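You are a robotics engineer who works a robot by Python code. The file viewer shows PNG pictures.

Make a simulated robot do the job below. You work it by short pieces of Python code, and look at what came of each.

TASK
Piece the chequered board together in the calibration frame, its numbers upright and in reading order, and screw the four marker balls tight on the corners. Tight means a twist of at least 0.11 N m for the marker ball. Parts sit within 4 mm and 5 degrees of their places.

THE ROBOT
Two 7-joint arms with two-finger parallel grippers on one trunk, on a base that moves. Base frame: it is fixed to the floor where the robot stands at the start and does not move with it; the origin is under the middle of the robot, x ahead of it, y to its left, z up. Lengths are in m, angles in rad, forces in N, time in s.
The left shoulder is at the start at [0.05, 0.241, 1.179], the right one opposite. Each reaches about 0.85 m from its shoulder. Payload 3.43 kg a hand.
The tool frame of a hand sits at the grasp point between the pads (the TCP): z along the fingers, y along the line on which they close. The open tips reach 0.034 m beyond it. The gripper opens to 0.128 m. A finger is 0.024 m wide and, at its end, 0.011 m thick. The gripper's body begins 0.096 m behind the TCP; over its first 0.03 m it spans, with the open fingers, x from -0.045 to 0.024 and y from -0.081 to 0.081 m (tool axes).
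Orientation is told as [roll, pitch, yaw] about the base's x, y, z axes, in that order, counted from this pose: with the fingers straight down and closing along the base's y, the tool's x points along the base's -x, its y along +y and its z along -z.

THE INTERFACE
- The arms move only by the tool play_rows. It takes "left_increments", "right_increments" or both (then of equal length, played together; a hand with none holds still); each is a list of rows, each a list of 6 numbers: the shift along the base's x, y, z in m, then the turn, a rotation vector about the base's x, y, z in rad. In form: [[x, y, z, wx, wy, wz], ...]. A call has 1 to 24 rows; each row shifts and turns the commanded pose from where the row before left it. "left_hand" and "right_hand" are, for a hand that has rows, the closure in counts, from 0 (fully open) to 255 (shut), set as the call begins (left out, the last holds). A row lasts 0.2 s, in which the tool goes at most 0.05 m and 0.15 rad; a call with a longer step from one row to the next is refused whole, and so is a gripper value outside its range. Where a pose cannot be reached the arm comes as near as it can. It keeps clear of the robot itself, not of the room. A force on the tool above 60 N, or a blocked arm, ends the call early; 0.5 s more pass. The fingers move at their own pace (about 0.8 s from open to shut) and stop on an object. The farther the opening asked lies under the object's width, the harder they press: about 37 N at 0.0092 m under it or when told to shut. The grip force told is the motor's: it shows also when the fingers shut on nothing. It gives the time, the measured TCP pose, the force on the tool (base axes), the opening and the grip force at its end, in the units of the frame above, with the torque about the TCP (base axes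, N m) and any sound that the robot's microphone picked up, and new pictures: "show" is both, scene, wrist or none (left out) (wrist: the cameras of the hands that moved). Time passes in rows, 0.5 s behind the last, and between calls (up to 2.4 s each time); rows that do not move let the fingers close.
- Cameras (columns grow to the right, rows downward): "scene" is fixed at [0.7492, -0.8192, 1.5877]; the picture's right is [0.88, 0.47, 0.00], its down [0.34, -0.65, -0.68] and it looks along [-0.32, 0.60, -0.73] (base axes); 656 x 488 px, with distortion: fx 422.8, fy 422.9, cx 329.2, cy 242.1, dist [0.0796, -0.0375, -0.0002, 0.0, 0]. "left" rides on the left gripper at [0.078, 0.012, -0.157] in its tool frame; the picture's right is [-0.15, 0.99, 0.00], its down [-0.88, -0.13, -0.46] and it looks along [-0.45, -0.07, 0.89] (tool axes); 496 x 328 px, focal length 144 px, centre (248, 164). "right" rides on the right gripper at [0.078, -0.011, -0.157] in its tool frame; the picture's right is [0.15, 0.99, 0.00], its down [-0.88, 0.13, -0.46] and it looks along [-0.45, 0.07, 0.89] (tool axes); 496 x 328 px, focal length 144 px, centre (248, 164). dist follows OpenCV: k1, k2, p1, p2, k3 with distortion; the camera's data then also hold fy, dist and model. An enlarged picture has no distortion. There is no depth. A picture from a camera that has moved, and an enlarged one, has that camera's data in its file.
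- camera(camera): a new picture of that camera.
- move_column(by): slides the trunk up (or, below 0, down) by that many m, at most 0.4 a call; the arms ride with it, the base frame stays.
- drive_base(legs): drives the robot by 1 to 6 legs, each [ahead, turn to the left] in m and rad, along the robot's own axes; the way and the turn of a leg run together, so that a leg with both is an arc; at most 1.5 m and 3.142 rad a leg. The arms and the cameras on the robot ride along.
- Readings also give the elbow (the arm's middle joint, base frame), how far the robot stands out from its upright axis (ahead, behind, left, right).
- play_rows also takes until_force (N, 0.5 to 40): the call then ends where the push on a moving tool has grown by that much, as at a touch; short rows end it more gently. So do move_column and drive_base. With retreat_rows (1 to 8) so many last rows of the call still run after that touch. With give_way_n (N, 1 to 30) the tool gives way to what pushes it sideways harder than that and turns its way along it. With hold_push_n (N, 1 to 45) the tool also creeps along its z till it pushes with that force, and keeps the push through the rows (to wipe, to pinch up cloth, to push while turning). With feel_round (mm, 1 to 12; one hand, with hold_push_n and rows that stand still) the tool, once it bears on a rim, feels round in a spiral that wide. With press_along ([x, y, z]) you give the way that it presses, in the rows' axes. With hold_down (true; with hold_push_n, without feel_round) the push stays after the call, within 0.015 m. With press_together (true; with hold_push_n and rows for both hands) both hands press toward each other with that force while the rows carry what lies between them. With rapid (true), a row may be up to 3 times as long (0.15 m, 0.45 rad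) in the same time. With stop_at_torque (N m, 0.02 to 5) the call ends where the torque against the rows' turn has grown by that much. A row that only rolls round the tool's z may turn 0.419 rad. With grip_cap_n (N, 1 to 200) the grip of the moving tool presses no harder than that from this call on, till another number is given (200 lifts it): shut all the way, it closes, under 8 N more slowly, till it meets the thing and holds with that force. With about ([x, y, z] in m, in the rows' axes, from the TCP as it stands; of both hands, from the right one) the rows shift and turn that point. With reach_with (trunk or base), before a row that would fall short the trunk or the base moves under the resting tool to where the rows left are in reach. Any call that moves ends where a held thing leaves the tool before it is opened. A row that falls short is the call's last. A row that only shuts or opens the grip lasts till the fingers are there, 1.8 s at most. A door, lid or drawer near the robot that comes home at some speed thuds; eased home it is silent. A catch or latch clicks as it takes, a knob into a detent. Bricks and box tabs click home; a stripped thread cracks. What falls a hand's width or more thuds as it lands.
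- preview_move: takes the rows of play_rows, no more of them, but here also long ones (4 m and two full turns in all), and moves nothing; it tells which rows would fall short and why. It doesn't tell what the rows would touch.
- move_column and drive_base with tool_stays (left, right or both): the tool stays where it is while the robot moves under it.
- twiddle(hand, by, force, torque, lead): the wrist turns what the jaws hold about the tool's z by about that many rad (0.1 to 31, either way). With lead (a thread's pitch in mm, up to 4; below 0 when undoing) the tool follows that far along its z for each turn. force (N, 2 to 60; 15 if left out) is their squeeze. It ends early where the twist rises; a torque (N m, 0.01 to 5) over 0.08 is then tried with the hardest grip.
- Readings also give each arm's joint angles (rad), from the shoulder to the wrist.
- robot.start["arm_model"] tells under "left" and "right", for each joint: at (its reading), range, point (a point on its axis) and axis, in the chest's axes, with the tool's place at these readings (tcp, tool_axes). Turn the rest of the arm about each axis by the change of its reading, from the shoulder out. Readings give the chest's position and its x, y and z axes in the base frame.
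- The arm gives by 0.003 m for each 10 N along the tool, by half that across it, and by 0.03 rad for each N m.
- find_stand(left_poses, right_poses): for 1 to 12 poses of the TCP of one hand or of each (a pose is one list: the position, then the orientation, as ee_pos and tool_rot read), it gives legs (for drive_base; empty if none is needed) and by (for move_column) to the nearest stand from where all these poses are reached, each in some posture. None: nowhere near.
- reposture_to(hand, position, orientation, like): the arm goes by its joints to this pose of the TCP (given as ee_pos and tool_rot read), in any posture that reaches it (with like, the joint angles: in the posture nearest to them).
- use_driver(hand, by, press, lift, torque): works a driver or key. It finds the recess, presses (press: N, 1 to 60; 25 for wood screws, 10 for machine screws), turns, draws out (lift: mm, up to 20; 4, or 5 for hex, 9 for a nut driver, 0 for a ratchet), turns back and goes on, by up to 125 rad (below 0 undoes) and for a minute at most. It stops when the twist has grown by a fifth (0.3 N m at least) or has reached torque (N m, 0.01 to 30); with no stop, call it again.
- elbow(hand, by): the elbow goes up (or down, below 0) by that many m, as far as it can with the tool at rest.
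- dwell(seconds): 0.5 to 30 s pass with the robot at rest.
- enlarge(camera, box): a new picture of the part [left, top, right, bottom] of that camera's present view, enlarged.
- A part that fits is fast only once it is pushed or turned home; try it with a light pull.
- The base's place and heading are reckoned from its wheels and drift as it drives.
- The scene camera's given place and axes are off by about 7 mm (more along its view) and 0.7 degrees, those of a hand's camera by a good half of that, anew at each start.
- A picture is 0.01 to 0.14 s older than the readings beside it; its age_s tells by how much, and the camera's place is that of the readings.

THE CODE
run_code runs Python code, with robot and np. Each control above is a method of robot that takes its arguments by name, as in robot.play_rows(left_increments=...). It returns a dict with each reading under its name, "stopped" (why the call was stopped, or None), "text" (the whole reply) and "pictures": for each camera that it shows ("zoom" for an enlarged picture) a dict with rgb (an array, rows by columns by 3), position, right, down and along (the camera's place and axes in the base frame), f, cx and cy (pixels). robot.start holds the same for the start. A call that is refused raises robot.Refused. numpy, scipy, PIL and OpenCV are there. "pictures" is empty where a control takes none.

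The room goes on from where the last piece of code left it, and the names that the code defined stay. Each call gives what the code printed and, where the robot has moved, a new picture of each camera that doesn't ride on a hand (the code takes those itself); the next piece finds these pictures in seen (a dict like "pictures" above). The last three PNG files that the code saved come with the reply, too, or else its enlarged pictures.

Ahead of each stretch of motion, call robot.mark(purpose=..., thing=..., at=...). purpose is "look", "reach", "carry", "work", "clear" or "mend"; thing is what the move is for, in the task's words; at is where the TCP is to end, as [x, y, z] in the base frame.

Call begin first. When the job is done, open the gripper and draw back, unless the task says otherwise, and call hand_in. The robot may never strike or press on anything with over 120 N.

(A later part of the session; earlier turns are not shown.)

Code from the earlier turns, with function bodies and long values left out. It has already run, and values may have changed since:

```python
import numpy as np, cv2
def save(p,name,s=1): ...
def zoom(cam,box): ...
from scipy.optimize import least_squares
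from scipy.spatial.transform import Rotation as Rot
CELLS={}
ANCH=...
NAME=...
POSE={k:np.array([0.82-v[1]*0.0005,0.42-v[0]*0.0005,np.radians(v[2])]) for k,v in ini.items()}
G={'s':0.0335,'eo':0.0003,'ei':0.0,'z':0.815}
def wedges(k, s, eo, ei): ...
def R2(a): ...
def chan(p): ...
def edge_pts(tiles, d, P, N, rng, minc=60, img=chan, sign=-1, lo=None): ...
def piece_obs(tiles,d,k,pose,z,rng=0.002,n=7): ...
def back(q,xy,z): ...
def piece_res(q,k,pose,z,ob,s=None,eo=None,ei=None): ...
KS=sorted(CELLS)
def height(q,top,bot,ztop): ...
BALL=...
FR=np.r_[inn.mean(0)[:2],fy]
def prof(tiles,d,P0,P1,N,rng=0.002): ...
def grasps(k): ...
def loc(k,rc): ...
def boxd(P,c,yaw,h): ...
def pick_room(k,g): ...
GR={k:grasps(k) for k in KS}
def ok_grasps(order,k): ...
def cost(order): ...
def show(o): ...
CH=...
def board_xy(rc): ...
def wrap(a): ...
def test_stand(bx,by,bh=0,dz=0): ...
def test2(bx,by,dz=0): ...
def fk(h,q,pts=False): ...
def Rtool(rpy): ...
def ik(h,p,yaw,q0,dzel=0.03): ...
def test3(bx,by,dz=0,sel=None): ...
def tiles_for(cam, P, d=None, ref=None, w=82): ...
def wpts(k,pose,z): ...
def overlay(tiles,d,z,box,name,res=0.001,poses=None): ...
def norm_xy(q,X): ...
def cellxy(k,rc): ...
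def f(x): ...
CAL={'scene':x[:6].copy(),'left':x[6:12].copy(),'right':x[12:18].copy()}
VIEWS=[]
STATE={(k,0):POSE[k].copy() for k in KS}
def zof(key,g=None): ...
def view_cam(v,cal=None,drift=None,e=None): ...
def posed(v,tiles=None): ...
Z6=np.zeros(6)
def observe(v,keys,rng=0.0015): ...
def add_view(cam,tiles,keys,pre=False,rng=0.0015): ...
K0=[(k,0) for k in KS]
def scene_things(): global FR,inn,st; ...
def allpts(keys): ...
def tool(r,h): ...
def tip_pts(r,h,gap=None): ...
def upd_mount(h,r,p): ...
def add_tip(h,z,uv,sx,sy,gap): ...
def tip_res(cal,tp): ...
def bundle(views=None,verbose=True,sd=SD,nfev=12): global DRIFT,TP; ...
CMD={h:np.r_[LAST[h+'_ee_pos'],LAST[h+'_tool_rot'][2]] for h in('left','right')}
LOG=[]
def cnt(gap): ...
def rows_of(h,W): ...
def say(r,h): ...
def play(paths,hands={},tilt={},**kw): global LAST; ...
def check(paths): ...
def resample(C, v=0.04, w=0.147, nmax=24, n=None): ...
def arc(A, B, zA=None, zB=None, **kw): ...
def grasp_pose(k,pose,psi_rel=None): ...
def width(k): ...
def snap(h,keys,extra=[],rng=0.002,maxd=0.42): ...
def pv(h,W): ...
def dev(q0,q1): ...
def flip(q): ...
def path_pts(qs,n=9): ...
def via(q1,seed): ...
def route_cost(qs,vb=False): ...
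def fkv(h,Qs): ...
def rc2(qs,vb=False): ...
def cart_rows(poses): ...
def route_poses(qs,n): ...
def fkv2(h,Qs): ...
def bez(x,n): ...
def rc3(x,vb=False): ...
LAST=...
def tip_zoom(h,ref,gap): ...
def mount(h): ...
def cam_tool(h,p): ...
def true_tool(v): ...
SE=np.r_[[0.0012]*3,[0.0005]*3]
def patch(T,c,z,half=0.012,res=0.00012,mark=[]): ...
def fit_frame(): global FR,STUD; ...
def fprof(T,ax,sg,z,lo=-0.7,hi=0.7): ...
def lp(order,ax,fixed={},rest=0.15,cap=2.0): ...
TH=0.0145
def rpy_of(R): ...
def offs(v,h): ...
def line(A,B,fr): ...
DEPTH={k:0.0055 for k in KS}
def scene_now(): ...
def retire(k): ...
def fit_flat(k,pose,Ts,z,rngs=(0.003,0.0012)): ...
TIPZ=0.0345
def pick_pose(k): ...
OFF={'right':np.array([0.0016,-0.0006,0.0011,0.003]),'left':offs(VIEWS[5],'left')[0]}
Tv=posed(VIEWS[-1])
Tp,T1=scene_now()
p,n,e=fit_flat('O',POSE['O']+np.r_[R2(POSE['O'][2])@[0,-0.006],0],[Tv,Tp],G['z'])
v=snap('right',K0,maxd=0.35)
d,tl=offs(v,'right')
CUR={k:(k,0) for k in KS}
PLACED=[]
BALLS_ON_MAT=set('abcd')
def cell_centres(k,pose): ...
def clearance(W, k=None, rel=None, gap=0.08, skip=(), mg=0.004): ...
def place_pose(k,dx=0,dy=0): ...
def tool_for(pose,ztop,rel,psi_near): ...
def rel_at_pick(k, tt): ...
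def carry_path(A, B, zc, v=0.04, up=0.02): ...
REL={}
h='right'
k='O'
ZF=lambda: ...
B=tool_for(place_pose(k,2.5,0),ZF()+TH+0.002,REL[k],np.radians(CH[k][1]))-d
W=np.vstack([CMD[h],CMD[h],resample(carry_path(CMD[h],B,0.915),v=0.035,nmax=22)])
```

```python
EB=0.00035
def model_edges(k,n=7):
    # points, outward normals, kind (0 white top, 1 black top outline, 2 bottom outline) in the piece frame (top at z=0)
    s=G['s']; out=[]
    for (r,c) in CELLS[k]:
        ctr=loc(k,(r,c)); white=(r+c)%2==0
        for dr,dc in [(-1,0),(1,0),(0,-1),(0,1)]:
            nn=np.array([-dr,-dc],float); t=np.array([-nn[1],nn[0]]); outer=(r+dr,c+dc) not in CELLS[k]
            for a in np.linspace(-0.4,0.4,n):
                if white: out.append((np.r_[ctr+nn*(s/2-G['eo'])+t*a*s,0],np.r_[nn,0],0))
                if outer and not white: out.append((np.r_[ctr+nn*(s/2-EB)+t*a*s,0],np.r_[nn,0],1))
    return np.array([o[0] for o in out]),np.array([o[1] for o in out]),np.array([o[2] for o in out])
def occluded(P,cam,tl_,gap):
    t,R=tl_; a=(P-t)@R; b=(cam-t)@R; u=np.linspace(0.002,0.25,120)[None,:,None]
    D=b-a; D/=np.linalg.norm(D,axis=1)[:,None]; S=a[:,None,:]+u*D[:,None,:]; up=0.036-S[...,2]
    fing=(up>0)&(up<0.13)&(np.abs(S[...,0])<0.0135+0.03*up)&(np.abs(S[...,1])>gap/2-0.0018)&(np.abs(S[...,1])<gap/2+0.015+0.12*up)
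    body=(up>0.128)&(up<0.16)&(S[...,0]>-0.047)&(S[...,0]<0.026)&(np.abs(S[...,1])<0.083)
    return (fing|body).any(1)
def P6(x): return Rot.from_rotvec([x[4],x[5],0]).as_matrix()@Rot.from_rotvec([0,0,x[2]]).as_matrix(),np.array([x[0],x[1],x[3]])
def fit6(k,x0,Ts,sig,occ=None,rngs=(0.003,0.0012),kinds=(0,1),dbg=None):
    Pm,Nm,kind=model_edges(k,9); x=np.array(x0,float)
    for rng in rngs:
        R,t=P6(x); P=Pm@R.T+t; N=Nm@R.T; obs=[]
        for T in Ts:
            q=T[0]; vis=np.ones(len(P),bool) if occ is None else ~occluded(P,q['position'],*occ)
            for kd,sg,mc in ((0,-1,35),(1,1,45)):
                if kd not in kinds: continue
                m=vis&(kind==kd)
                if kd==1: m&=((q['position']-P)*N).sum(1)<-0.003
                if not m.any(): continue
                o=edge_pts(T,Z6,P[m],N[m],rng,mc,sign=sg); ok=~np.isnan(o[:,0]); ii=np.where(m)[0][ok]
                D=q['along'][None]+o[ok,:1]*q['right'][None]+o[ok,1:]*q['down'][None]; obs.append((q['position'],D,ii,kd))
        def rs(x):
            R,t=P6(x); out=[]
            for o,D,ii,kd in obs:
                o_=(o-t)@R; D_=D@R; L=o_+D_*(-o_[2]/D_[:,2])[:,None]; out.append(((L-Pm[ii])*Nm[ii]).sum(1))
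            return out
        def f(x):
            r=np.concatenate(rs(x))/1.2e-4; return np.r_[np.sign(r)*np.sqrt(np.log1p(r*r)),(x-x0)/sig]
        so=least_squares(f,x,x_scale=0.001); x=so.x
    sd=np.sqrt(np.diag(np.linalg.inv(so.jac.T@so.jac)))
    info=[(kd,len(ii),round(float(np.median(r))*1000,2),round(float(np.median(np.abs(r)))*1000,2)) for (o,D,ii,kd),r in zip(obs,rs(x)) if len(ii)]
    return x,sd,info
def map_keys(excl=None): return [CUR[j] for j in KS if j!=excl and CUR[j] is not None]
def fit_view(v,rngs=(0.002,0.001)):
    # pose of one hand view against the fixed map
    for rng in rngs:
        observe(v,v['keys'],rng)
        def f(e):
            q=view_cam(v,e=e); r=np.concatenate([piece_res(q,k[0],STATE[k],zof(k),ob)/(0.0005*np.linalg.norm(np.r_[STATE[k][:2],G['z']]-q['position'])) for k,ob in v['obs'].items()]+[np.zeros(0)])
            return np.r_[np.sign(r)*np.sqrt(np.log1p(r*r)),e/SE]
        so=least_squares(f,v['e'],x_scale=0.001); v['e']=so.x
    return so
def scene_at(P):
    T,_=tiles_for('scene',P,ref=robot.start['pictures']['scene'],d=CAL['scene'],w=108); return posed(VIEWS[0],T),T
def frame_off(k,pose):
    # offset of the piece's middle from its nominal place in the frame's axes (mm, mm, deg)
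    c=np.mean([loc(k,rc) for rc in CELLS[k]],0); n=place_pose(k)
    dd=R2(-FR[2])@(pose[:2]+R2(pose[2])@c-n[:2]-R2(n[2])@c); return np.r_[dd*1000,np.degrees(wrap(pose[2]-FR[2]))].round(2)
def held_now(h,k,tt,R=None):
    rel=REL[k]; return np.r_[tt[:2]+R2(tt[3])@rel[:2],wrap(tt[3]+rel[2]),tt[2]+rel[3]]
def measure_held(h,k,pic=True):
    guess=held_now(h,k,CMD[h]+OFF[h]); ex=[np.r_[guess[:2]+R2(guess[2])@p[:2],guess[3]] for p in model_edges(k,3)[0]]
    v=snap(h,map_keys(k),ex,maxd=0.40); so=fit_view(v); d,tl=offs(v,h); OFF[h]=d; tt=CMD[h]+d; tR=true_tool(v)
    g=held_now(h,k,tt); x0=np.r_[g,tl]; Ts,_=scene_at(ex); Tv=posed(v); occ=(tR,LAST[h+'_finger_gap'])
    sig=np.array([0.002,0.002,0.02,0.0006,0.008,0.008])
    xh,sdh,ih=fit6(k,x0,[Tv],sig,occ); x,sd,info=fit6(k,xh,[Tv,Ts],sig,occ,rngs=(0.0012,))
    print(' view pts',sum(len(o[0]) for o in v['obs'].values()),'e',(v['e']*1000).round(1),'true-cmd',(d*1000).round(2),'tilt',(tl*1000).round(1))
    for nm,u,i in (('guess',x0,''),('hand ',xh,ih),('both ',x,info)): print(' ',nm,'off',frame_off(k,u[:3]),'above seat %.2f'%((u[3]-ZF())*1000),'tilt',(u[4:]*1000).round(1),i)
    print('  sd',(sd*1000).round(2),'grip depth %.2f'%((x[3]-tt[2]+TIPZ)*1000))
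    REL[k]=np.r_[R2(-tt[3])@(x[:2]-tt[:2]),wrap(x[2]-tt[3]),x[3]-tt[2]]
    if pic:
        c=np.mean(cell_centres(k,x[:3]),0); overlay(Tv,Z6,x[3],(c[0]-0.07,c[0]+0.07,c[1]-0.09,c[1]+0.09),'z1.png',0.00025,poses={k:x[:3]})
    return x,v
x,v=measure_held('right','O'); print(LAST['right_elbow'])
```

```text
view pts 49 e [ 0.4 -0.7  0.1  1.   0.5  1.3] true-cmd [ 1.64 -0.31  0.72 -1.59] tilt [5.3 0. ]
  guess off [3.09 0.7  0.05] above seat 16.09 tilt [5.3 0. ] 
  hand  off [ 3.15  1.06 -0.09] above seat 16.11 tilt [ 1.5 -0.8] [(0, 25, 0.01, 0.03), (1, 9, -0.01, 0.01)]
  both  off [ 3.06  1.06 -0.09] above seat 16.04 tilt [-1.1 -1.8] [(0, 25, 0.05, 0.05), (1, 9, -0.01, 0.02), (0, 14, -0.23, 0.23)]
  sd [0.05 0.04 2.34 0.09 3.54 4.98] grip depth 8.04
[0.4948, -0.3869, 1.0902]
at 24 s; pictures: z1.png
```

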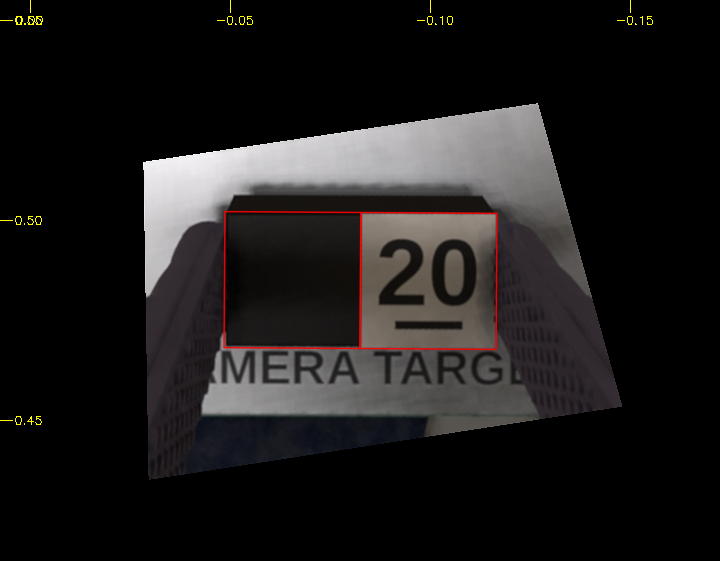

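```python
FO=np.array([0.1302,0.1470,-0.0015])  # outer half sizes; rim top relative to the mat pieces' tops
def fr_model(n=24):
    P=[];N=[]
    for ax in (0,1):
        for sg in (1,-1):
            nn=np.zeros(2); nn[ax]=sg; t=np.array([-nn[1],nn[0]])
            for a in np.linspace(-0.72,0.72,n): P.append(t*a*(0.147,0.130)[ax]); N.append(nn)
    return np.array(P),np.array(N)
def fr_pts(fr=None,fo=None):
    fr=FR if fr is None else fr; fo=FO if fo is None else fo; P,N=fr_model(); R=R2(fr[2])
    return np.c_[fr[:2]+(P+N*fo[:2])@R.T,np.full(len(P),G['z']+fo[2])],np.c_[N@R.T,np.zeros(len(P))]
def red(p):
    if '_r' not in p: p['_r']=np.asarray(p['rgb'])[...,0].astype(np.float32)
    return p['_r']
def fr_obs(T,rng=0.002):
    P,N=fr_pts(); m=((T[0]['position']-P)*N).sum(1)<-0.005
    o=edge_pts(T,Z6,P[m],N[m],rng,25,img=red,sign=-1); ok=~np.isnan(o[:,0]); return np.where(m)[0][ok],o[ok]
def fr_res(q,ob,fr=None,fo=None):
    if len(ob[0])==0: return np.zeros(0)
    P,N=fr_pts(fr,fo); return ((back(q,ob[1],P[0,2])-P[ob[0]])*N[ob[0]]).sum(1)
# fresh tiles of the frame's edges from where both hands stand
vv=snap('right',map_keys('O'),list(fr_pts()[0])+[np.r_[x[:2]+R2(x[2])@p[:2],x[3]] for p in model_edges('O',3)[0]],maxd=0.7); VIEWS.pop(-2); fit_view(vv); print(len(vv['tiles']),{k[0]:len(o[0]) for k,o in vv['obs'].items()},(vv['e']*1000).round(2))
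for rng in (0.003,0.0012):
    FOB=[(j,view_cam(u),fr_obs(posed(u),rng)) for j,u in enumerate(VIEWS)]
    def f(y): return np.concatenate([fr_res(q,o,y[:3],y[3:])/2e-4 for j,q,o in FOB]+[(y[:3]-FR)/[0.0003,0.0003,0.002]])
    so=least_squares(f,np.r_[FR,FO],loss='cauchy',x_scale=0.001); y=so.x; FO=y[3:]; print(y.round(5),FR.round(5))
for j,q,o in FOB:
    r=fr_res(q,o,y[:3],y[3:])*1000; print(j,VIEWS[j]['cam'],[(int(s),int((o[0]//24==s).sum()),round(float(np.median(r[o[0]//24==s])),2)) for s in np.unique(o[0]//24)])
overlay(posed(vv),Z6,G['z']+FO[2],(0.40,0.78,-0.55,0.36),'z1.png')
```

```text
13 {'C': 17, 'E': 28, 'H': 44} [-0.69  0.02 -0.69  1.03  0.35  1.76]
[ 5.6698e-01 -1.0109e-01 -4.7300e-03  1.2971e-01  1.4667e-01 -1.9000e-04] [ 0.5669  -0.10088 -0.00502]
[ 5.6698e-01 -1.0109e-01 -4.7800e-03  1.2970e-01  1.4666e-01 -1.8000e-04] [ 0.5669  -0.10088 -0.00502]
0 scene [(1, 24, -0.0), (2, 24, -0.05)]
1 left [(0, 24, -0.06), (3, 15, -0.01)]
2 right [(2, 6, 0.03)]
3 left [(0, 6, 0.1), (1, 9, -0.09), (2, 20, 0.09), (3, 17, -0.02)]
4 right [(0, 9, -0.01), (2, 24, 0.04)]
5 left []
6 right [(0, 6, 0.32), (2, 6, 0.55)]
7 right []
8 right []
9 right []
10 right [(1, 11, 0.2), (2, 19, -0.06), (3, 24, 0.01)]
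at 24 s; pictures: z1.png
```

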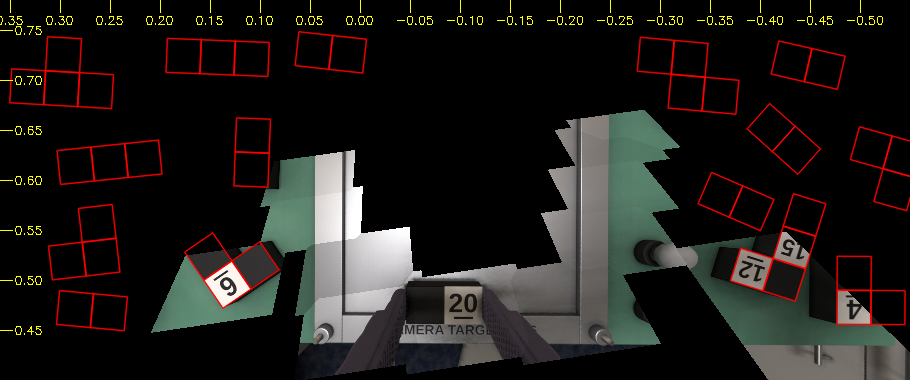

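```python
FR=(FR+y[:3])/2
def fit_view(v,rngs=(0.002,0.001)):
    for rng in rngs:
        observe(v,v['keys'],rng); fo=fr_obs(posed(v),rng); v['fo']=fo
        def f(e):
            q=view_cam(v,e=e); r=np.concatenate([piece_res(q,k[0],STATE[k],zof(k),ob)/(0.0005*np.linalg.norm(np.r_[STATE[k][:2],G['z']]-q['position'])) for k,ob in v['obs'].items()]+[fr_res(q,fo)/0.0003])
            return np.r_[np.sign(r)*np.sqrt(np.log1p(r*r)),e/SE]
        so=least_squares(f,v['e'],x_scale=0.001); v['e']=so.x
    return so
def measure_held(h,k,pic=True):
    guess=held_now(h,k,CMD[h]+OFF[h]); ex=[np.r_[guess[:2]+R2(guess[2])@p[:2],guess[3]] for p in model_edges(k,3)[0]]
    v=snap(h,map_keys(k),ex+list(fr_pts()[0][::2]),maxd=0.5); so=fit_view(v); d,tl=offs(v,h); OFF[h]=d; TILT[h]=tl; tt=CMD[h]+d; tR=true_tool(v)
    g=held_now(h,k,tt); x0=np.r_[g,tl]; Ts,_=scene_at(ex); Tv=posed(v); occ=(tR,LAST[h+'_finger_gap'])
    sig=np.array([0.002,0.002,0.02,0.0006,0.008,0.008])
    xh,sdh,ih=fit6(k,x0,[Tv],sig,occ); x,sd,info=fit6(k,xh,[Tv,Ts],sig,occ,rngs=(0.0012,))
    print(' view pts',sum(len(o[0]) for o in v['obs'].values()),len(v['fo'][0]),'e',(v['e']*1000).round(1),'true-cmd',(d*1000).round(2),'tilt',(tl*1000).round(1))
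    for nm,u,i in (('guess',x0,''),('hand ',xh,ih),('both ',x,info)): print(' ',nm,'off',frame_off(k,u[:3]),'above seat %.2f'%((u[3]-ZF())*1000),'tilt',(u[4:]*1000).round(1),i)
    print('  sd',(sd*1000).round(2),'grip depth %.2f'%((x[3]-tt[2]+TIPZ)*1000))
    REL[k]=np.r_[R2(-tt[3])@(x[:2]-tt[:2]),wrap(x[2]-tt[3]),x[3]-tt[2]]
    if pic:
        c=np.mean(cell_centres(k,x[:3]),0); overlay(Tv,Z6,x[3],(c[0]-0.07,c[0]+0.07,c[1]-0.09,c[1]+0.09),'z1.png',0.00025,poses={k:x[:3]})
    return x,v
TILT={}
def ins_path(h,k,steps,dyaw=0):
    # steps: (dx,dy,height above the seat) in mm
    W=[]
    for dx,dy,hz in steps:
        n=place_pose(k,dx,dy); c=np.mean([loc(k,rc) for rc in CELLS[k]],0); a=n[2]+np.radians(dyaw)
        W.append(tool_for(np.r_[n[:2]+R2(n[2])@c-R2(a)@c,a],ZF()+hz*1e-3,REL[k],CMD[h][3])-OFF[h])
    return np.array(W)
VIEWS.pop(); x,v=measure_held('right','O',False)
W=ins_path('right','O',[(2.6,0.2,11),(2.2,0,6),(1.5,0,2.5),(0.4,0,1.0),(-0.2,0,0.6),(-0.2,0,-0.4)])
robot.mark(purpose="carry",thing="board piece 20",at=W[-1,:3].round(4).tolist())
r=play({'right':W},until_force=4)
x,v=measure_held('right','O')
```

```text
view pts 89 54 e [-1.1 -0.2 -0.6  1.   0.6  1.7] true-cmd [ 1.57 -0.36  1.19 -2.24] tilt [3.9 0.5]
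  guess off [ 2.95  1.11 -0.13] above seat 16.51 tilt [3.9 0.5] 
  hand  off [ 2.96  1.05 -0.17] above seat 16.47 tilt [0.9 1.3] [(0, 25, 0.0, 0.02), (1, 9, -0.0, 0.01)]
  both  off [ 2.84  1.03 -0.1 ] above seat 16.26 tilt [-2.1  3.1] [(0, 25, 0.02, 0.02), (1, 9, -0.0, 0.02), (0, 14, -0.01, 0.03)]
  sd [0.04 0.04 2.12 0.09 3.58 4.65] grip depth 7.79
right t 25.4 pos [0.4815, -0.0836, 0.8607] rot [0.002, 0.002, 3.135] err mm [ 1.2 -0.1  3. ] yaw -0.0057 F [0.1, 0.0, 0.6] T [0.02, 0.0, 0.0] gap 0.0664 18.6 stop stopped in row 6 (right hand): the force on the tool changed by as much as was asked; the commanded pose now lies on the row's line, as far along as the tool got
  >> ["right joints allow a turn about the tool's z of: [1.396, -4.712]", "stopped in row 6 (right hand): the force on the tool changed by as much as was asked; the commanded pose now lies on the row's line, as far along as the tool got"]
 view pts 73 52 e [-1.1  0.6 -0.6  0.5  1.   0.1] true-cmd [ 2.34 -0.37  3.13 -4.54] tilt [-2.9 -3.4]
  guess off [ 0.57  0.   -0.13] above seat 1.55 tilt [-2.9 -3.4] 
  hand  off [ 0.78 -0.16 -0.18] above seat 1.87 tilt [-6.5 -1.2] [(0, 28, 0.01, 0.02), (1, 9, -0.01, 0.01)]
  both  off [ 0.84 -0.14 -0.07] above seat 2.20 tilt [-11.2  -8.4] [(0, 28, 0.01, 0.02), (1, 9, -0.01, 0.01), (0, 14, -0.07, 0.07)]
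  sd [0.04 0.04 1.93 0.07 3.37 2.86] grip depth 8.44
at 25 s; pictures: scene, z1.png
```

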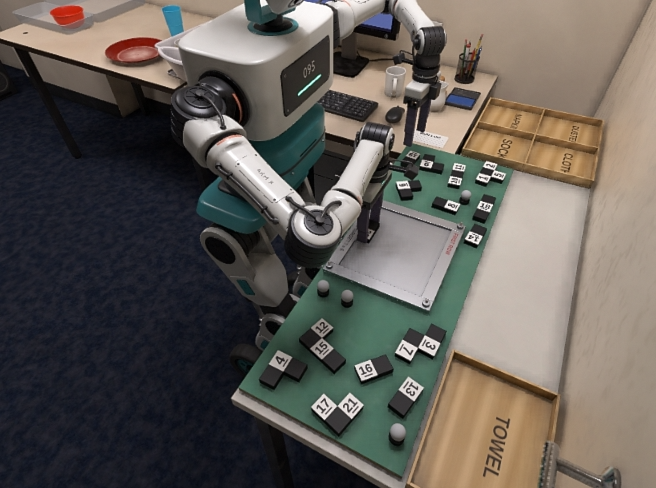

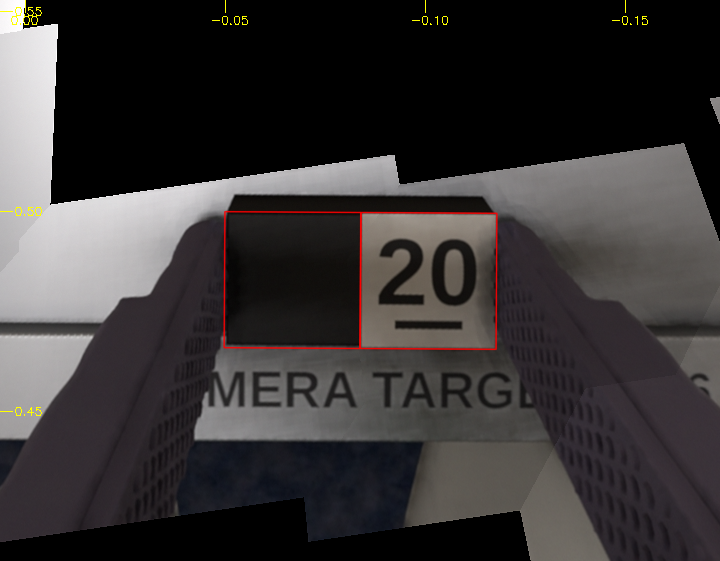

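```python
G['dz']=0.0077; NST=[0]
def set_placed(k,pose):
    NST[0]+=1; key=(k,NST[0]); STATE[key]=np.array(pose[:3],float); CUR[k]=key
    if k not in PLACED: PLACED.append(k)
def pregap(k): return width(k)+0.0105
def go_hover(h,k,gap,zc=0.905,still=1,hov=0.013,extra={}):
    B=pick_pose(k)-OFF[h]+[0,0,hov,0]
    W=np.vstack([[CMD[h]]]*still+[resample(carry_path(CMD[h],B,zc),v=0.04,nmax=24-still)])
    cl=clearance(W[still+1:]+OFF[h],gap=gap); print(' rows',len(W),'clear',cl)
    return W
def look_hover(h,k):
    v=snap(h,map_keys(),maxd=0.35); fit_view(v); OFF[h],TILT[h]=offs(v,h)
    p,n,e=fit_flat(k,POSE[k],[posed(v)],G['z']); sh=p-POSE[k]
    print(' true-cmd',(OFF[h]*1000).round(2),'tilt',(TILT[h]*1000).round(1),'piece shift',(sh*1000).round(2),n,round(e,3),{u[0]:len(o[0]) for u,o in v['obs'].items()})
    return n>=18 and np.abs(sh[:2]).max()<0.0006 and len(set(v['obs'].get((k,0),[[]])[0]))>=3
def survey(show=True,name='z2.png'):
    P=allpts([CUR[k] for k in PLACED]); Ts,T=scene_at(P+list(fr_pts()[0][::3])); out={}
    for k in PLACED:
        p,n,e=fit_flat(k,STATE[CUR[k]],[Ts],ZF(),rngs=(0.002,0.001))
        ob=piece_obs(Ts,Z6,k,p,ZF(),0.001); E=wedges(k,G['s'],0,0); dirs={abs(int(E[i][1][0])) for i in set(ob[0])}
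        if n>=16 and e<0.1 and len(dirs)==2:
            if np.abs((p-STATE[CUR[k]])*[1,1,0.03]).max()>0.00012: set_placed(k,p)
            out[k]=frame_off(k,p).tolist()+[n]
        else: out[k]=('unseen',n)
    fo=fr_obs(Ts); r=fr_res(Ts[0],fo)*1000
    print(' placed',out,'frame',[round(float(np.median(r[fo[0]//24==s])),2) for s in np.unique(fo[0]//24)])
    if show: overlay(Ts,Z6,ZF(),(0.44,0.70,-0.25,0.05),name,0.0004,poses={k:STATE[CUR[k]] for k in PLACED})
    return Ts
set_placed('O',x); h='right'
W=go_hover(h,'M',pregap('M'))
robot.mark(purpose="reach",thing="board piece 16",at=W[-1,:3].round(4).tolist())
if check({h:W}): r=play({h:W},{h:cnt(pregap('M'))},tilt={h:-TILT[h]*0.5})
survey(); ok=look_hover(h,'M'); print(ok,LAST['right_elbow']); save(zoom('right',[190,100,310,180]),'z1.png',2)
```

```text
rows 21 clear {'B': np.float64(5.0)}
right t 31.1 pos [0.6404, -0.4236, 0.8668] rot [0.0, 0.003, -0.723] err mm [ 1.2 -0.7  3.9] yaw 0.0018 F [-0.4, 0.9, 0.0] T [-0.02, 0.01, 0.02] gap 0.0776 0.1 stop None
  >> ["right joints allow a turn about the tool's z of: [4.887, -1.047]"]
 placed {'O': [-0.25, -0.43, -0.05, 36]} frame [0.03, -0.22]
 true-cmd [ 1.51 -1.38  3.95 -0.54] tilt [2.4 2.5] piece shift [0.01 0.   0.  ] 36 0.031 {'B': 55, 'C': 28, 'H': 56, 'I': 28, 'M': 28, 'N': 30}
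True [0.3765, -0.5602, 1.1442]
at 31 s; pictures: scene, z2.png, z1.png
```

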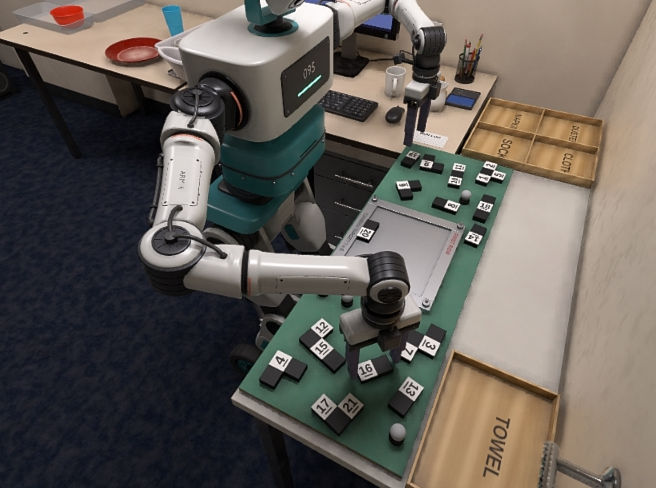

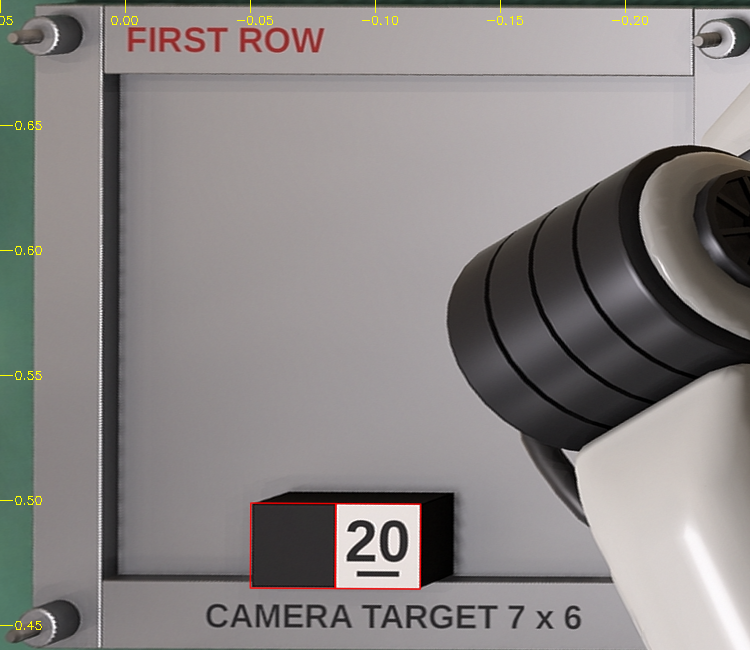

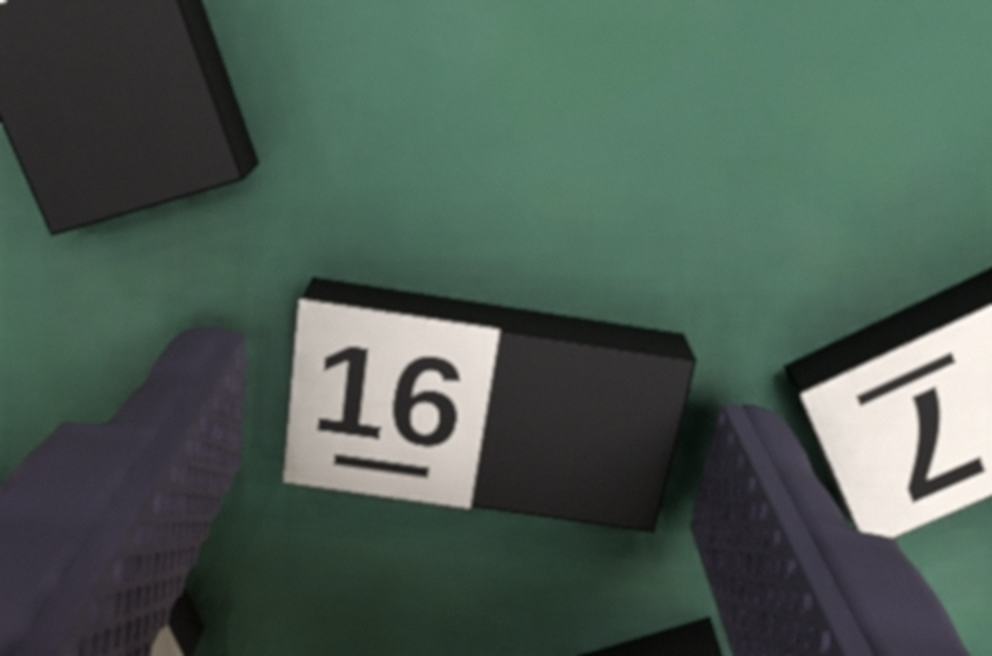

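```python
def descend(h,k,gap=None):
    B=pick_pose(k)-OFF[h]
    W=np.array([np.r_[B[:2],(CMD[h][2]*0.6+B[2]*0.4),B[3]],B+[0,0,0.003,0],B])
    robot.mark(purpose="reach",thing="board piece "+NAME[k],at=B[:3].round(4).tolist())
    r=play({h:W},{} if gap is None else {h:cnt(gap)},tilt={h:-TILT[h]*0.7},until_force=5)
    ok=look_hover(h,k); err=CMD[h]+OFF[h]-pick_pose(k); print(' to goal',(err*1000).round(2))
    return ok and not r['stopped'] and np.abs(err[:2]).max()<0.002 and abs(err[2])<0.0012
def carry(h,k,q,zc=0.91,hov=0.003,squeeze=0.006):
    REL[k]=rel_at_pick(k,CMD[h]+OFF[h])
    B=tool_for(place_pose(k,*q),ZF()+TH+hov,REL[k],np.radians(CH[k][1]))-OFF[h]
    C=carry_path(CMD[h],B,zc); W=np.vstack([CMD[h],CMD[h],resample(C,v=0.035,nmax=60)])
    cl=clearance(W[3:]+OFF[h],k,REL[k],width(k)); print(' rows',len(W),'clear',cl)
    return W
def run(h,W,hand=None,**kw):
    # up to 24 rows a call; a longer path is cut after its first, lifting rows
    cut=0 if len(W)<=24 else max(len(W)-24,4)
    ok=check({h:W[np.unique(np.r_[np.linspace(0,len(W)-1,min(24,len(W))).round().astype(int)])]})
    if not ok: return None
    if cut:
        r=play({h:W[:cut]},{} if hand is None else {h:hand}); hand=None
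        if r['stopped']: return r
    return play({h:W[cut:]},{} if hand is None else {h:hand},**kw)
h,k='right','M'
if descend(h,k):
    W=carry(h,k,(2.5,0))
    robot.mark(purpose="carry",thing="board piece 16",at=W[-1,:3].round(4).tolist())
    r=run(h,W,cnt(width(k)-0.006))
    if r: x,v=measure_held(h,k)
```

```text
right t 32.3 pos [0.6411, -0.423, 0.852] rot [0.0, 0.003, -0.723] err mm [ 1.  -1.1  2.9] yaw 0.0058 F [-0.4, -0.2, 0.1] T [-0.01, -0.01, 0.02] gap 0.0776 0.0 stop None
  >> ["right joints allow a turn about the tool's z of: [4.887, -1.047]"]
 true-cmd [ 1.69 -1.    3.5   3.24] tilt [1.9 2.1] piece shift [0.02 0.02 0.21] 36 0.026 {'B': 53, 'C': 28, 'H': 55, 'I': 28, 'M': 28, 'N': 30}
 to goal [ 0.19  0.38 -0.45  3.78]
 rows 22 clear {'O': np.float64(3.0)}
right t 37.6 pos [0.5169, -0.0824, 0.8777] rot [-0.002, -0.005, 3.135] err mm [-0.   0.4  3.4] yaw 0.0015 F [-0.1, -0.1, 0.1] T [-0.04, 0.05, -0.03] gap 0.0666 18.7 stop None
  >> ["right joints allow a turn about the tool's z of: [1.571, -4.538]"]
 view pts 169 60 e [ 0.3 -0.6 -0.5  0.7  0.5  0.7] true-cmd [ 1.57 -0.69  3.35  1.05] tilt [1.4 5. ]
  guess off [ 2.38  0.31 -0.13] above seat 17.35 tilt [1.4 5. ] 
  hand  off [ 2.26  0.53 -0.03] above seat 17.58 tilt [6.6 9.6] [(0, 27, 0.01, 0.03), (1, 7, -0.03, 0.03)]
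  both  off [2.36 0.54 0.02] above seat 17.79 tilt [4.4 7.5] [(0, 27, 0.01, 0.02), (1, 7, -0.05, 0.05), (0, 12, -0.03, 0.04)]
  sd [0.05 0.04 2.5  0.11 4.66 3.21] grip depth 8.89
at 38 s; pictures: scene, z1.png
```

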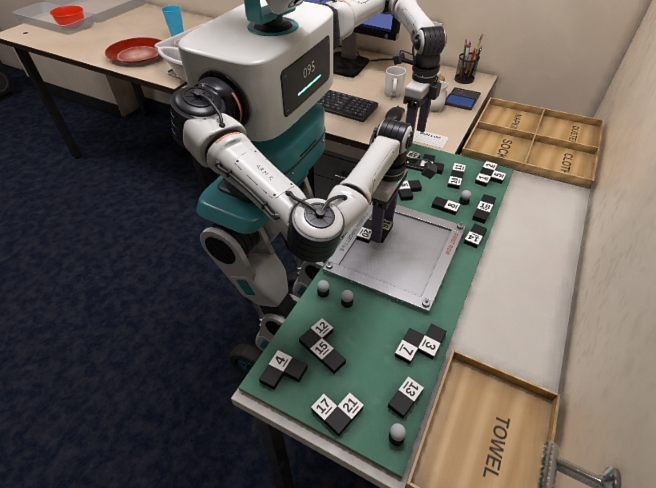

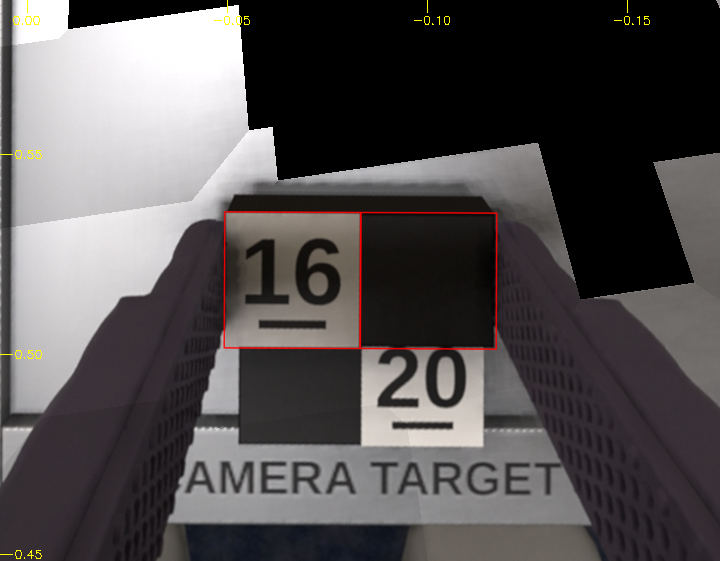

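```python
v['keys']=[u for u in v['keys'] if u[0]!='O']; fit_view(v); print((v['e']*1000).round(2))
qs=view_cam(VIEWS[0]); p0=STATE[CUR['O']]; z0=ZF()
for dz in (0.0065,0.007,0.0077,0.0084):
    z=G['z']+dz; ps_=np.r_[back(qs,norm_xy(qs,np.r_[p0[:2],z0]),z)[0,:2],p0[2]]
    x_,sd,info=fit6('O',np.r_[ps_,z,0,0],[posed(v)],np.array([.002,.002,.02,1e-6,1e-5,1e-5]),(true_tool(v),0.0666),rngs=(0.0015,0.001))
    print(dz,'scene',frame_off('O',ps_),'hand',frame_off('O',x_[:3]),info)
```

```text
[ 0.5  -0.3  -0.56  0.76  0.33  0.65]
0.0065 scene [-0.68  0.7  -0.05] hand [-1.   -0.73 -0.27] [(0, 25, 0.03, 0.05), (1, 16, 0.02, 0.06)]
0.007 scene [-0.5   0.23 -0.05] hand [-0.66 -0.72 -0.26] [(0, 25, 0.05, 0.05), (1, 16, 0.01, 0.04)]
0.0077 scene [-0.25 -0.43 -0.05] hand [-0.19 -0.7  -0.24] [(0, 25, 0.03, 0.04), (1, 16, -0.04, 0.04)]
0.0084 scene [ 0.   -1.09 -0.05] hand [ 0.28 -0.63 -0.25] [(0, 25, -0.02, 0.04), (1, 15, -0.04, 0.04)]
at 38 s; pictures: none, as the robot has not moved
```

```python
G['dz']=0.0079; set_placed('O',place_pose('O',-0.15,-0.65)+[0,0,np.radians(-0.1)])
def insert(h,k,steps,dyaw=0,uf=5,tl=None,meas=True):
    W=ins_path(h,k,steps,dyaw)
    robot.mark(purpose="carry",thing="board piece "+NAME[k],at=W[-1,:3].round(4).tolist())
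    r=play({h:W},tilt={} if tl is None else {h:tl},until_force=uf)
    return measure_held(h,k) if meas else None
x,v=insert('right','M',[(2.2,0.1,12),(2.0,0,7),(1.4,0,3),(0.2,0,1.3),(-0.45,0,0.9),(-0.45,0,0.0)],tl=-x[4:]*0.6)
```

```text
right t 39.0 pos [0.5166, -0.0849, 0.8613] rot [0.006, -0.003, 3.137] err mm [ 2.5 -1.6  4.6] yaw 0.0038 F [0.7, 0.6, 0.3] T [0.03, 0.01, 0.01] gap 0.0666 17.9 stop None
  >> ["right joints allow a turn about the tool's z of: [1.571, -4.538]"]
 view pts 143 60 e [-0.8  0.  -0.8  0.3  0.7 -0.9] true-cmd [ 2.65 -1.28  4.02  2.55] tilt [-7.2  1.8]
  guess off [ 0.63 -0.59  0.09] above seat 0.67 tilt [-7.2  1.8] 
  hand  off [ 0.69 -0.74 -0.49] above seat 1.04 tilt [-18.1   8.7] [(0, 28, -0.02, 0.08), (1, 9, 0.28, 0.28)]
  both  off [ 0.56 -0.76 -0.36] above seat 0.62 tilt [-21.   14.9] [(0, 28, -0.01, 0.06), (1, 9, 0.3, 0.3), (0, 12, 0.03, 0.06)]
  sd [0.06 0.04 2.93 0.13 5.71 3.73] grip depth 8.84
at 39 s; pictures: scene, z1.png
```

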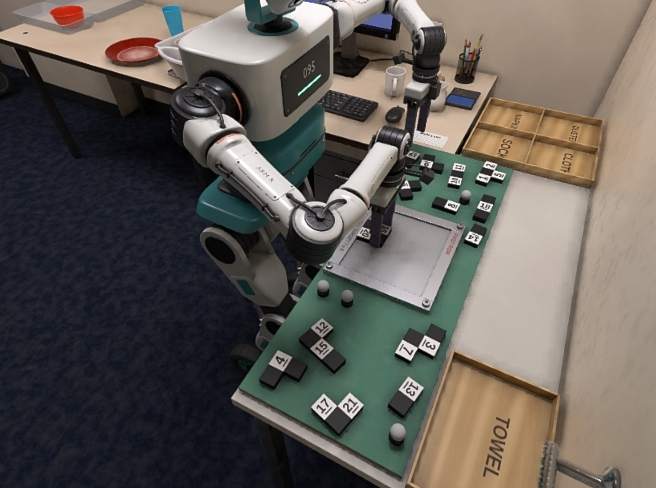

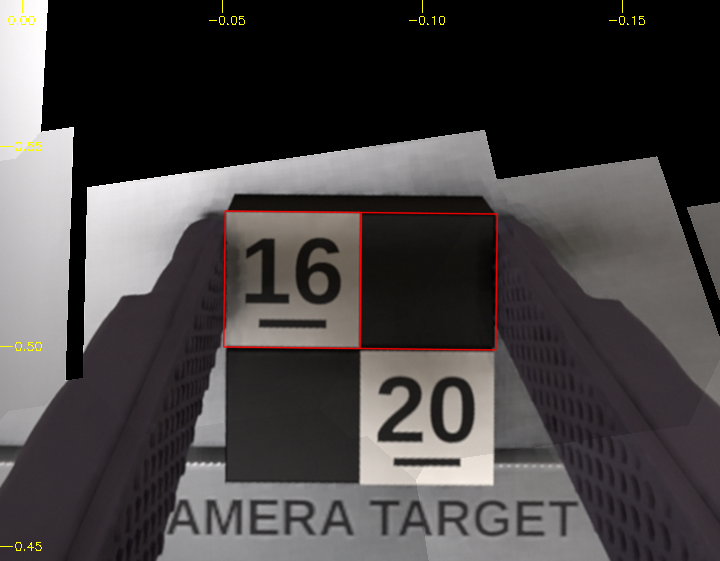

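```python
p=robot.camera(camera='right')['pictures']['right']; print(p['position'],v['p']['position'],p['along'],v['p']['along'])
x,v=measure_held('right','M',False)
for r,c in LOG[-8:]:
    hh=list(c)[0]; print(r['time_s'],((np.array(r[hh+'_ee_pos'])-c[hh][:3])*1000).round(1),r[hh+'_tool_rot'][:2],r[hh+'_joint angles'],r['chest position'],r['chest axes'][2])
```

```text
[ 0.5945 -0.0731  1.0184] [ 0.5945 -0.0731  1.0184] [-0.4532 -0.0702 -0.8887] [-0.4532 -0.0702 -0.8887]
 view pts 143 57 e [-0.8  0.  -0.9  0.3  0.7 -0.9] true-cmd [ 2.65 -1.29  4.02  2.54] tilt [-7.2  1.8]
  guess off [ 0.56 -0.76 -0.36] above seat 0.62 tilt [-7.2  1.8] 
  hand  off [ 0.69 -0.74 -0.5 ] above seat 1.03 tilt [-18.1   9.1] [(0, 28, -0.01, 0.07), (1, 9, 0.25, 0.25)]
  both  off [ 0.57 -0.76 -0.37] above seat 0.65 tilt [-20.7  15.4] [(0, 28, -0.01, 0.06), (1, 9, 0.27, 0.27), (0, 12, 0.02, 0.07)]
  sd [0.06 0.04 2.88 0.13 5.53 3.7 ] grip depth 8.87
18.6 [-0.1 -1.3  1. ] [-0.005, 0.0] [1.004, 1.091, -1.117, 1.92, -1.826, 1.597, 1.187] [0.1616, -0.0548, 1.1791] [0.0, 0.0, 1.0]
20.0 [ 0.3 -1.5 -0.4] [-0.001, -0.001] [0.97, 1.105, -1.127, 1.906, -1.847, 1.555, 1.155] [0.1616, -0.0548, 1.1791] [0.0, 0.0, 1.0]
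23.6 [-0.6 -0.4  0.1] [-0.005, -0.001] [1.253, 0.351, -1.508, 2.042, -1.857, 1.656, 1.676] [0.1602, -0.056, 1.18] [0.0, -0.0001, 1.0]
25.4 [ 1.2 -0.1  3. ] [0.002, 0.002] [1.232, 0.351, -1.536, 2.037, -1.894, 1.642, 1.679] [0.1603, -0.056, 1.1799] [0.0, 0.0, 1.0]
31.1 [ 1.2 -0.7  3.9] [0.0, 0.003] [1.342, 1.07, -1.497, 1.597, -1.681, 1.447, -1.885] [0.1614, -0.055, 1.1783] [0.0, 0.0, 1.0]
32.3 [ 1.  -1.1  2.9] [0.0, 0.003] [1.316, 1.058, -1.506, 1.581, -1.695, 1.415, -1.885] [0.1614, -0.055, 1.1783] [0.0, 0.0, 1.0]
37.6 [-0.   0.4  3.4] [-0.002, -0.005] [1.29, 0.351, -1.503, 1.932, -1.822, 1.634, 1.573] [0.1614, -0.057, 1.1807] [0.0, 0.0001, 1.0]
39.0 [ 2.5 -1.6  4.6] [0.006, -0.003] [1.265, 0.349, -1.532, 1.923, -1.861, 1.614, 1.573] [0.1614, -0.057, 1.1807] [0.0, 0.0, 1.0]
at 39 s; pictures: 727_zoom.png, 728_zoom.png, 729_zoom.png
```

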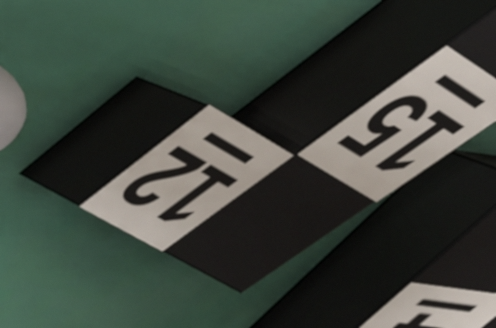

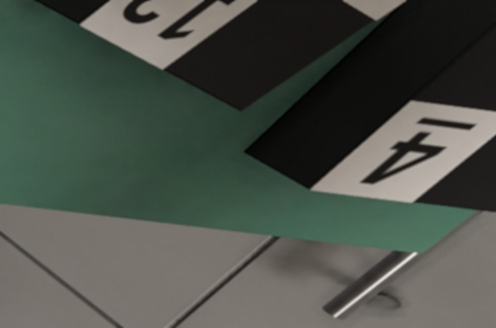

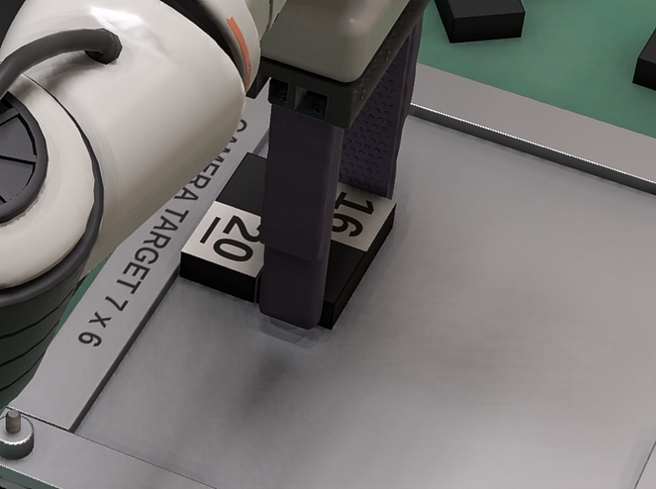

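```python
VIEWS.pop()
for k_ in KS:
    if DEPTH[k_]==0.0055: DEPTH[k_]=0.0052
def carry_path(A,B,zc):
    # straight up first, over at height zc, straight down last
    A=np.array(A,float); B=np.array(B,float); t=np.linspace(0,1,300); u=np.clip((t-0.08)/0.78,0,1); s=u*u*(3-2*u)
    C=A+s[:,None]*(B-A); e=lambda x:1-(1-np.clip(x,0,1))**2
    C[:,2]=np.where(t<0.5,A[2]+(zc-A[2])*e(t/0.35),B[2]+(zc-B[2])*e((1-t)/0.4))
    return C
set_placed('M',x); h='right'
W=go_hover(h,'H',pregap('H'),zc=0.91)
robot.mark(purpose="reach",thing="board piece 12-15",at=W[-1,:3].round(4).tolist())
r=run(h,W,cnt(pregap('H')),tilt={h:np.array([0.002,0.002])})
survey(); ok=look_hover(h,'H'); print(ok,LAST['right_elbow']); save(zoom('right',[170,90,330,196]),'z1.png',2)
```

```text
rows 17 clear {}
right t 43.5 pos [0.5312, -0.4323, 0.867] rot [0.007, -0.005, 1.271] err mm [0.7 0.3 2.2] yaw 0.0069 F [-0.3, 0.2, 0.4] T [-0.02, 0.02, -0.01] gap 0.1121 0.0 stop None
  >> ["right joints allow a turn about the tool's z of: [0.349, -5.411]"]
 placed {'O': [-0.18, -0.62, -0.04, 36], 'M': [-0.16, -0.28, -0.04, 36]} frame [0.04, -0.22]
 true-cmd [ 1.43 -0.59  2.78  5.32] tilt [4.8 5.7] piece shift [ 0.04 -0.01 -0.65] 72 0.022 {'C': 28, 'H': 56, 'I': 28, 'N': 56}
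True [0.2847, -0.5955, 1.1465]
at 44 s; pictures: scene, z2.png, z1.png
```

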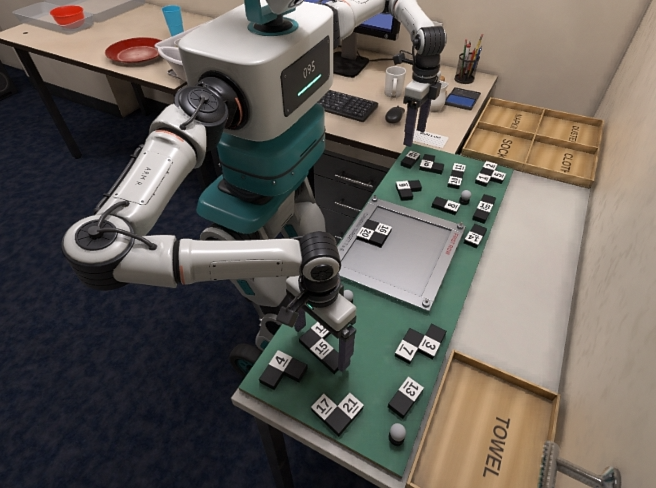

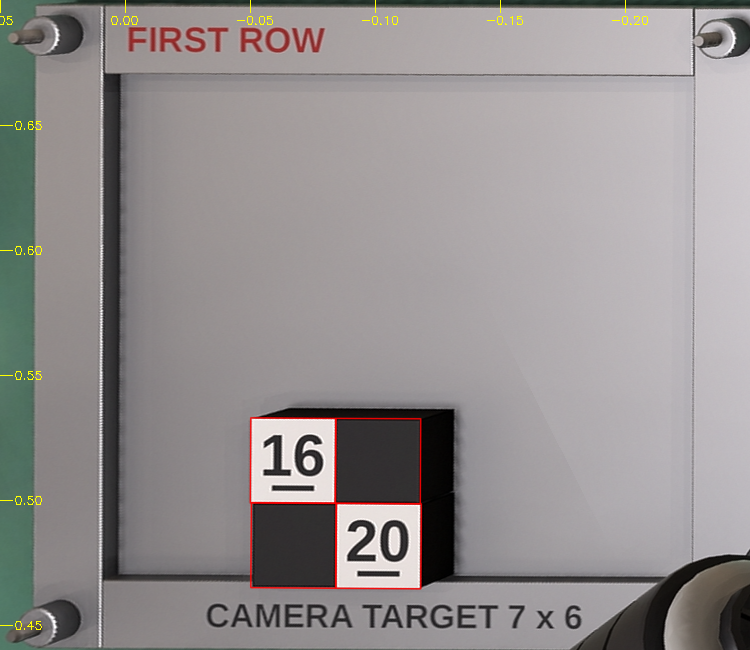

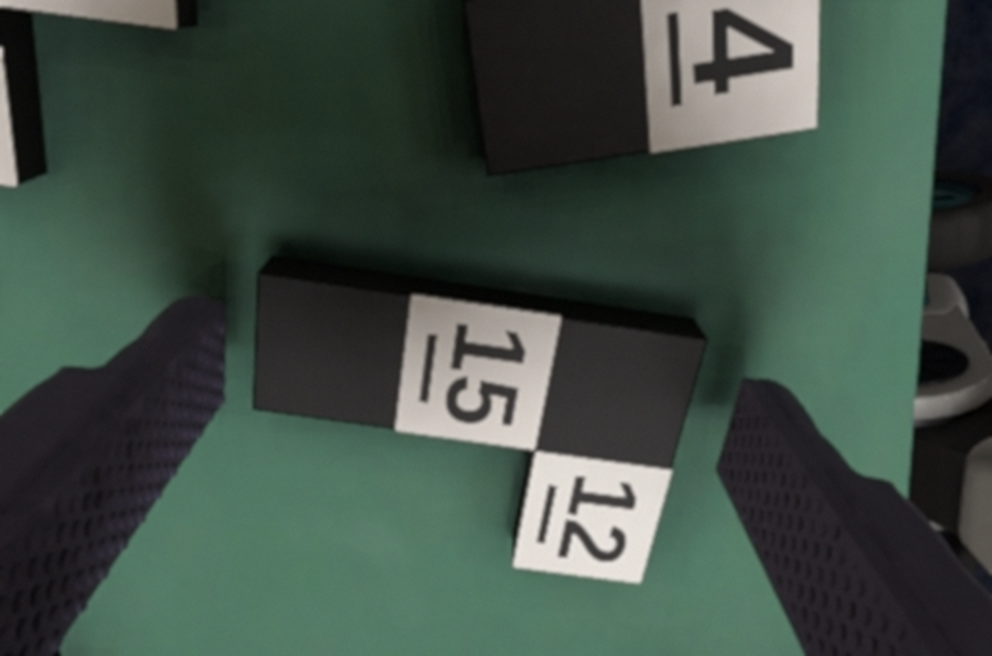

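```python
h,k='left','L'
print(look_hover(h,k))
B=pick_pose(k)-OFF[h]+[0,0,0.013,0]
W=line(CMD[h],B,[0.3,0.7,0.93,1.0])
robot.mark(purpose="reach",thing="board piece 19",at=B[:3].round(4).tolist())
r=play({h:W},tilt={h:-TILT[h]*0.7})
ok=look_hover(h,k)
if ok and descend(h,k):
    W=carry(h,k,(2.0,2.5)); W=np.vstack([W,W[-1:]])
    robot.mark(purpose="carry",thing="board piece 19",at=W[-1,:3].round(4).tolist())
    r=run(h,W,cnt(width(k)-0.006))
    if r: x,v=measure_held(h,k); print(LAST['left_elbow'])
```

```text
true-cmd [ 1.42 -0.02 -0.32  1.12] tilt [-3.8 -1.8] piece shift [-0.01  0.01  0.18] 36 0.027 {'E': 28, 'F': 28, 'L': 28}
True
left t 44.7 pos [0.469, 0.2692, 0.8693] rot [-0.005, -0.002, -0.094] err mm [0.6 0.6 0.1] yaw 0.0007 F [-0.3, -0.4, -0.5] T [-0.03, 0.02, 0.01] gap 0.0784 0.2 stop None
  >> ["left joints allow a turn about the tool's z of: [0.698, -5.236]"]
 true-cmd [1.05 0.26 0.01 1.27] tilt [-4.1 -0.9] piece shift [-0.02  0.04  0.37] 35 0.041 {'E': 24, 'F': 28, 'L': 27}
left t 45.8 pos [0.4689, 0.2687, 0.8548] rot [0.001, 0.002, -0.094] err mm [ 0.1  0.4 -1. ] yaw 0.0009 F [0.3, -0.5, 0.0] T [0.04, -0.01, 0.0] gap 0.0784 0.0 stop None
  >> ["left joints allow a turn about the tool's z of: [0.698, -5.236]"]
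 true-cmd [1.   0.13 0.69 3.13] tilt [-0.8  1.5] piece shift [-0.01 -0.02  0.2 ] 35 0.019 {'E': 26, 'F': 28, 'L': 27}
 to goal [-0.04 -0.13  0.68  1.86]
 rows 17 clear {'M': np.float64(3.0), 'O': np.float64(3.0)}
left t 50.0 pos [0.5009, -0.0311, 0.8812] rot [0.002, 0.001, 1.559] err mm [ 0.6 -0.8 -0. ] yaw -0.0038 F [-0.5, 0.5, -0.3] T [0.01, 0.03, 0.01] gap 0.0665 21.3 stop None
  >> ["left joints allow a turn about the tool's z of: [2.967, -2.967]"]
 view pts 48 56 e [-0.5  2.   1.3 -0.1  0.3  0.9] true-cmd [ 1.29 -0.66 -0.43 -2.22] tilt [-0.3  2.1]
  guess off [ 2.29  1.71 -0.31] above seat 16.38 tilt [-0.3  2.1] 
  hand  off [ 2.28  2.21 -0.28] above seat 16.38 tilt [-0.4  0.4] [(0, 18, -0.0, 0.01), (1, 9, 0.0, 0.0)]
  both  off [ 2.27  2.17 -0.28] above seat 16.52 tilt [1.9 2.6] [(0, 18, -0.0, 0.01), (1, 9, -0.01, 0.01), (0, 27, -0.01, 0.03), (1, 5, -0.01, 0.02)]
  sd [0.03 0.05 2.05 0.06 1.66 2.98] grip depth 4.66
[0.5061, 0.2677, 1.1572]
at 50 s; pictures: scene, z1.png
```

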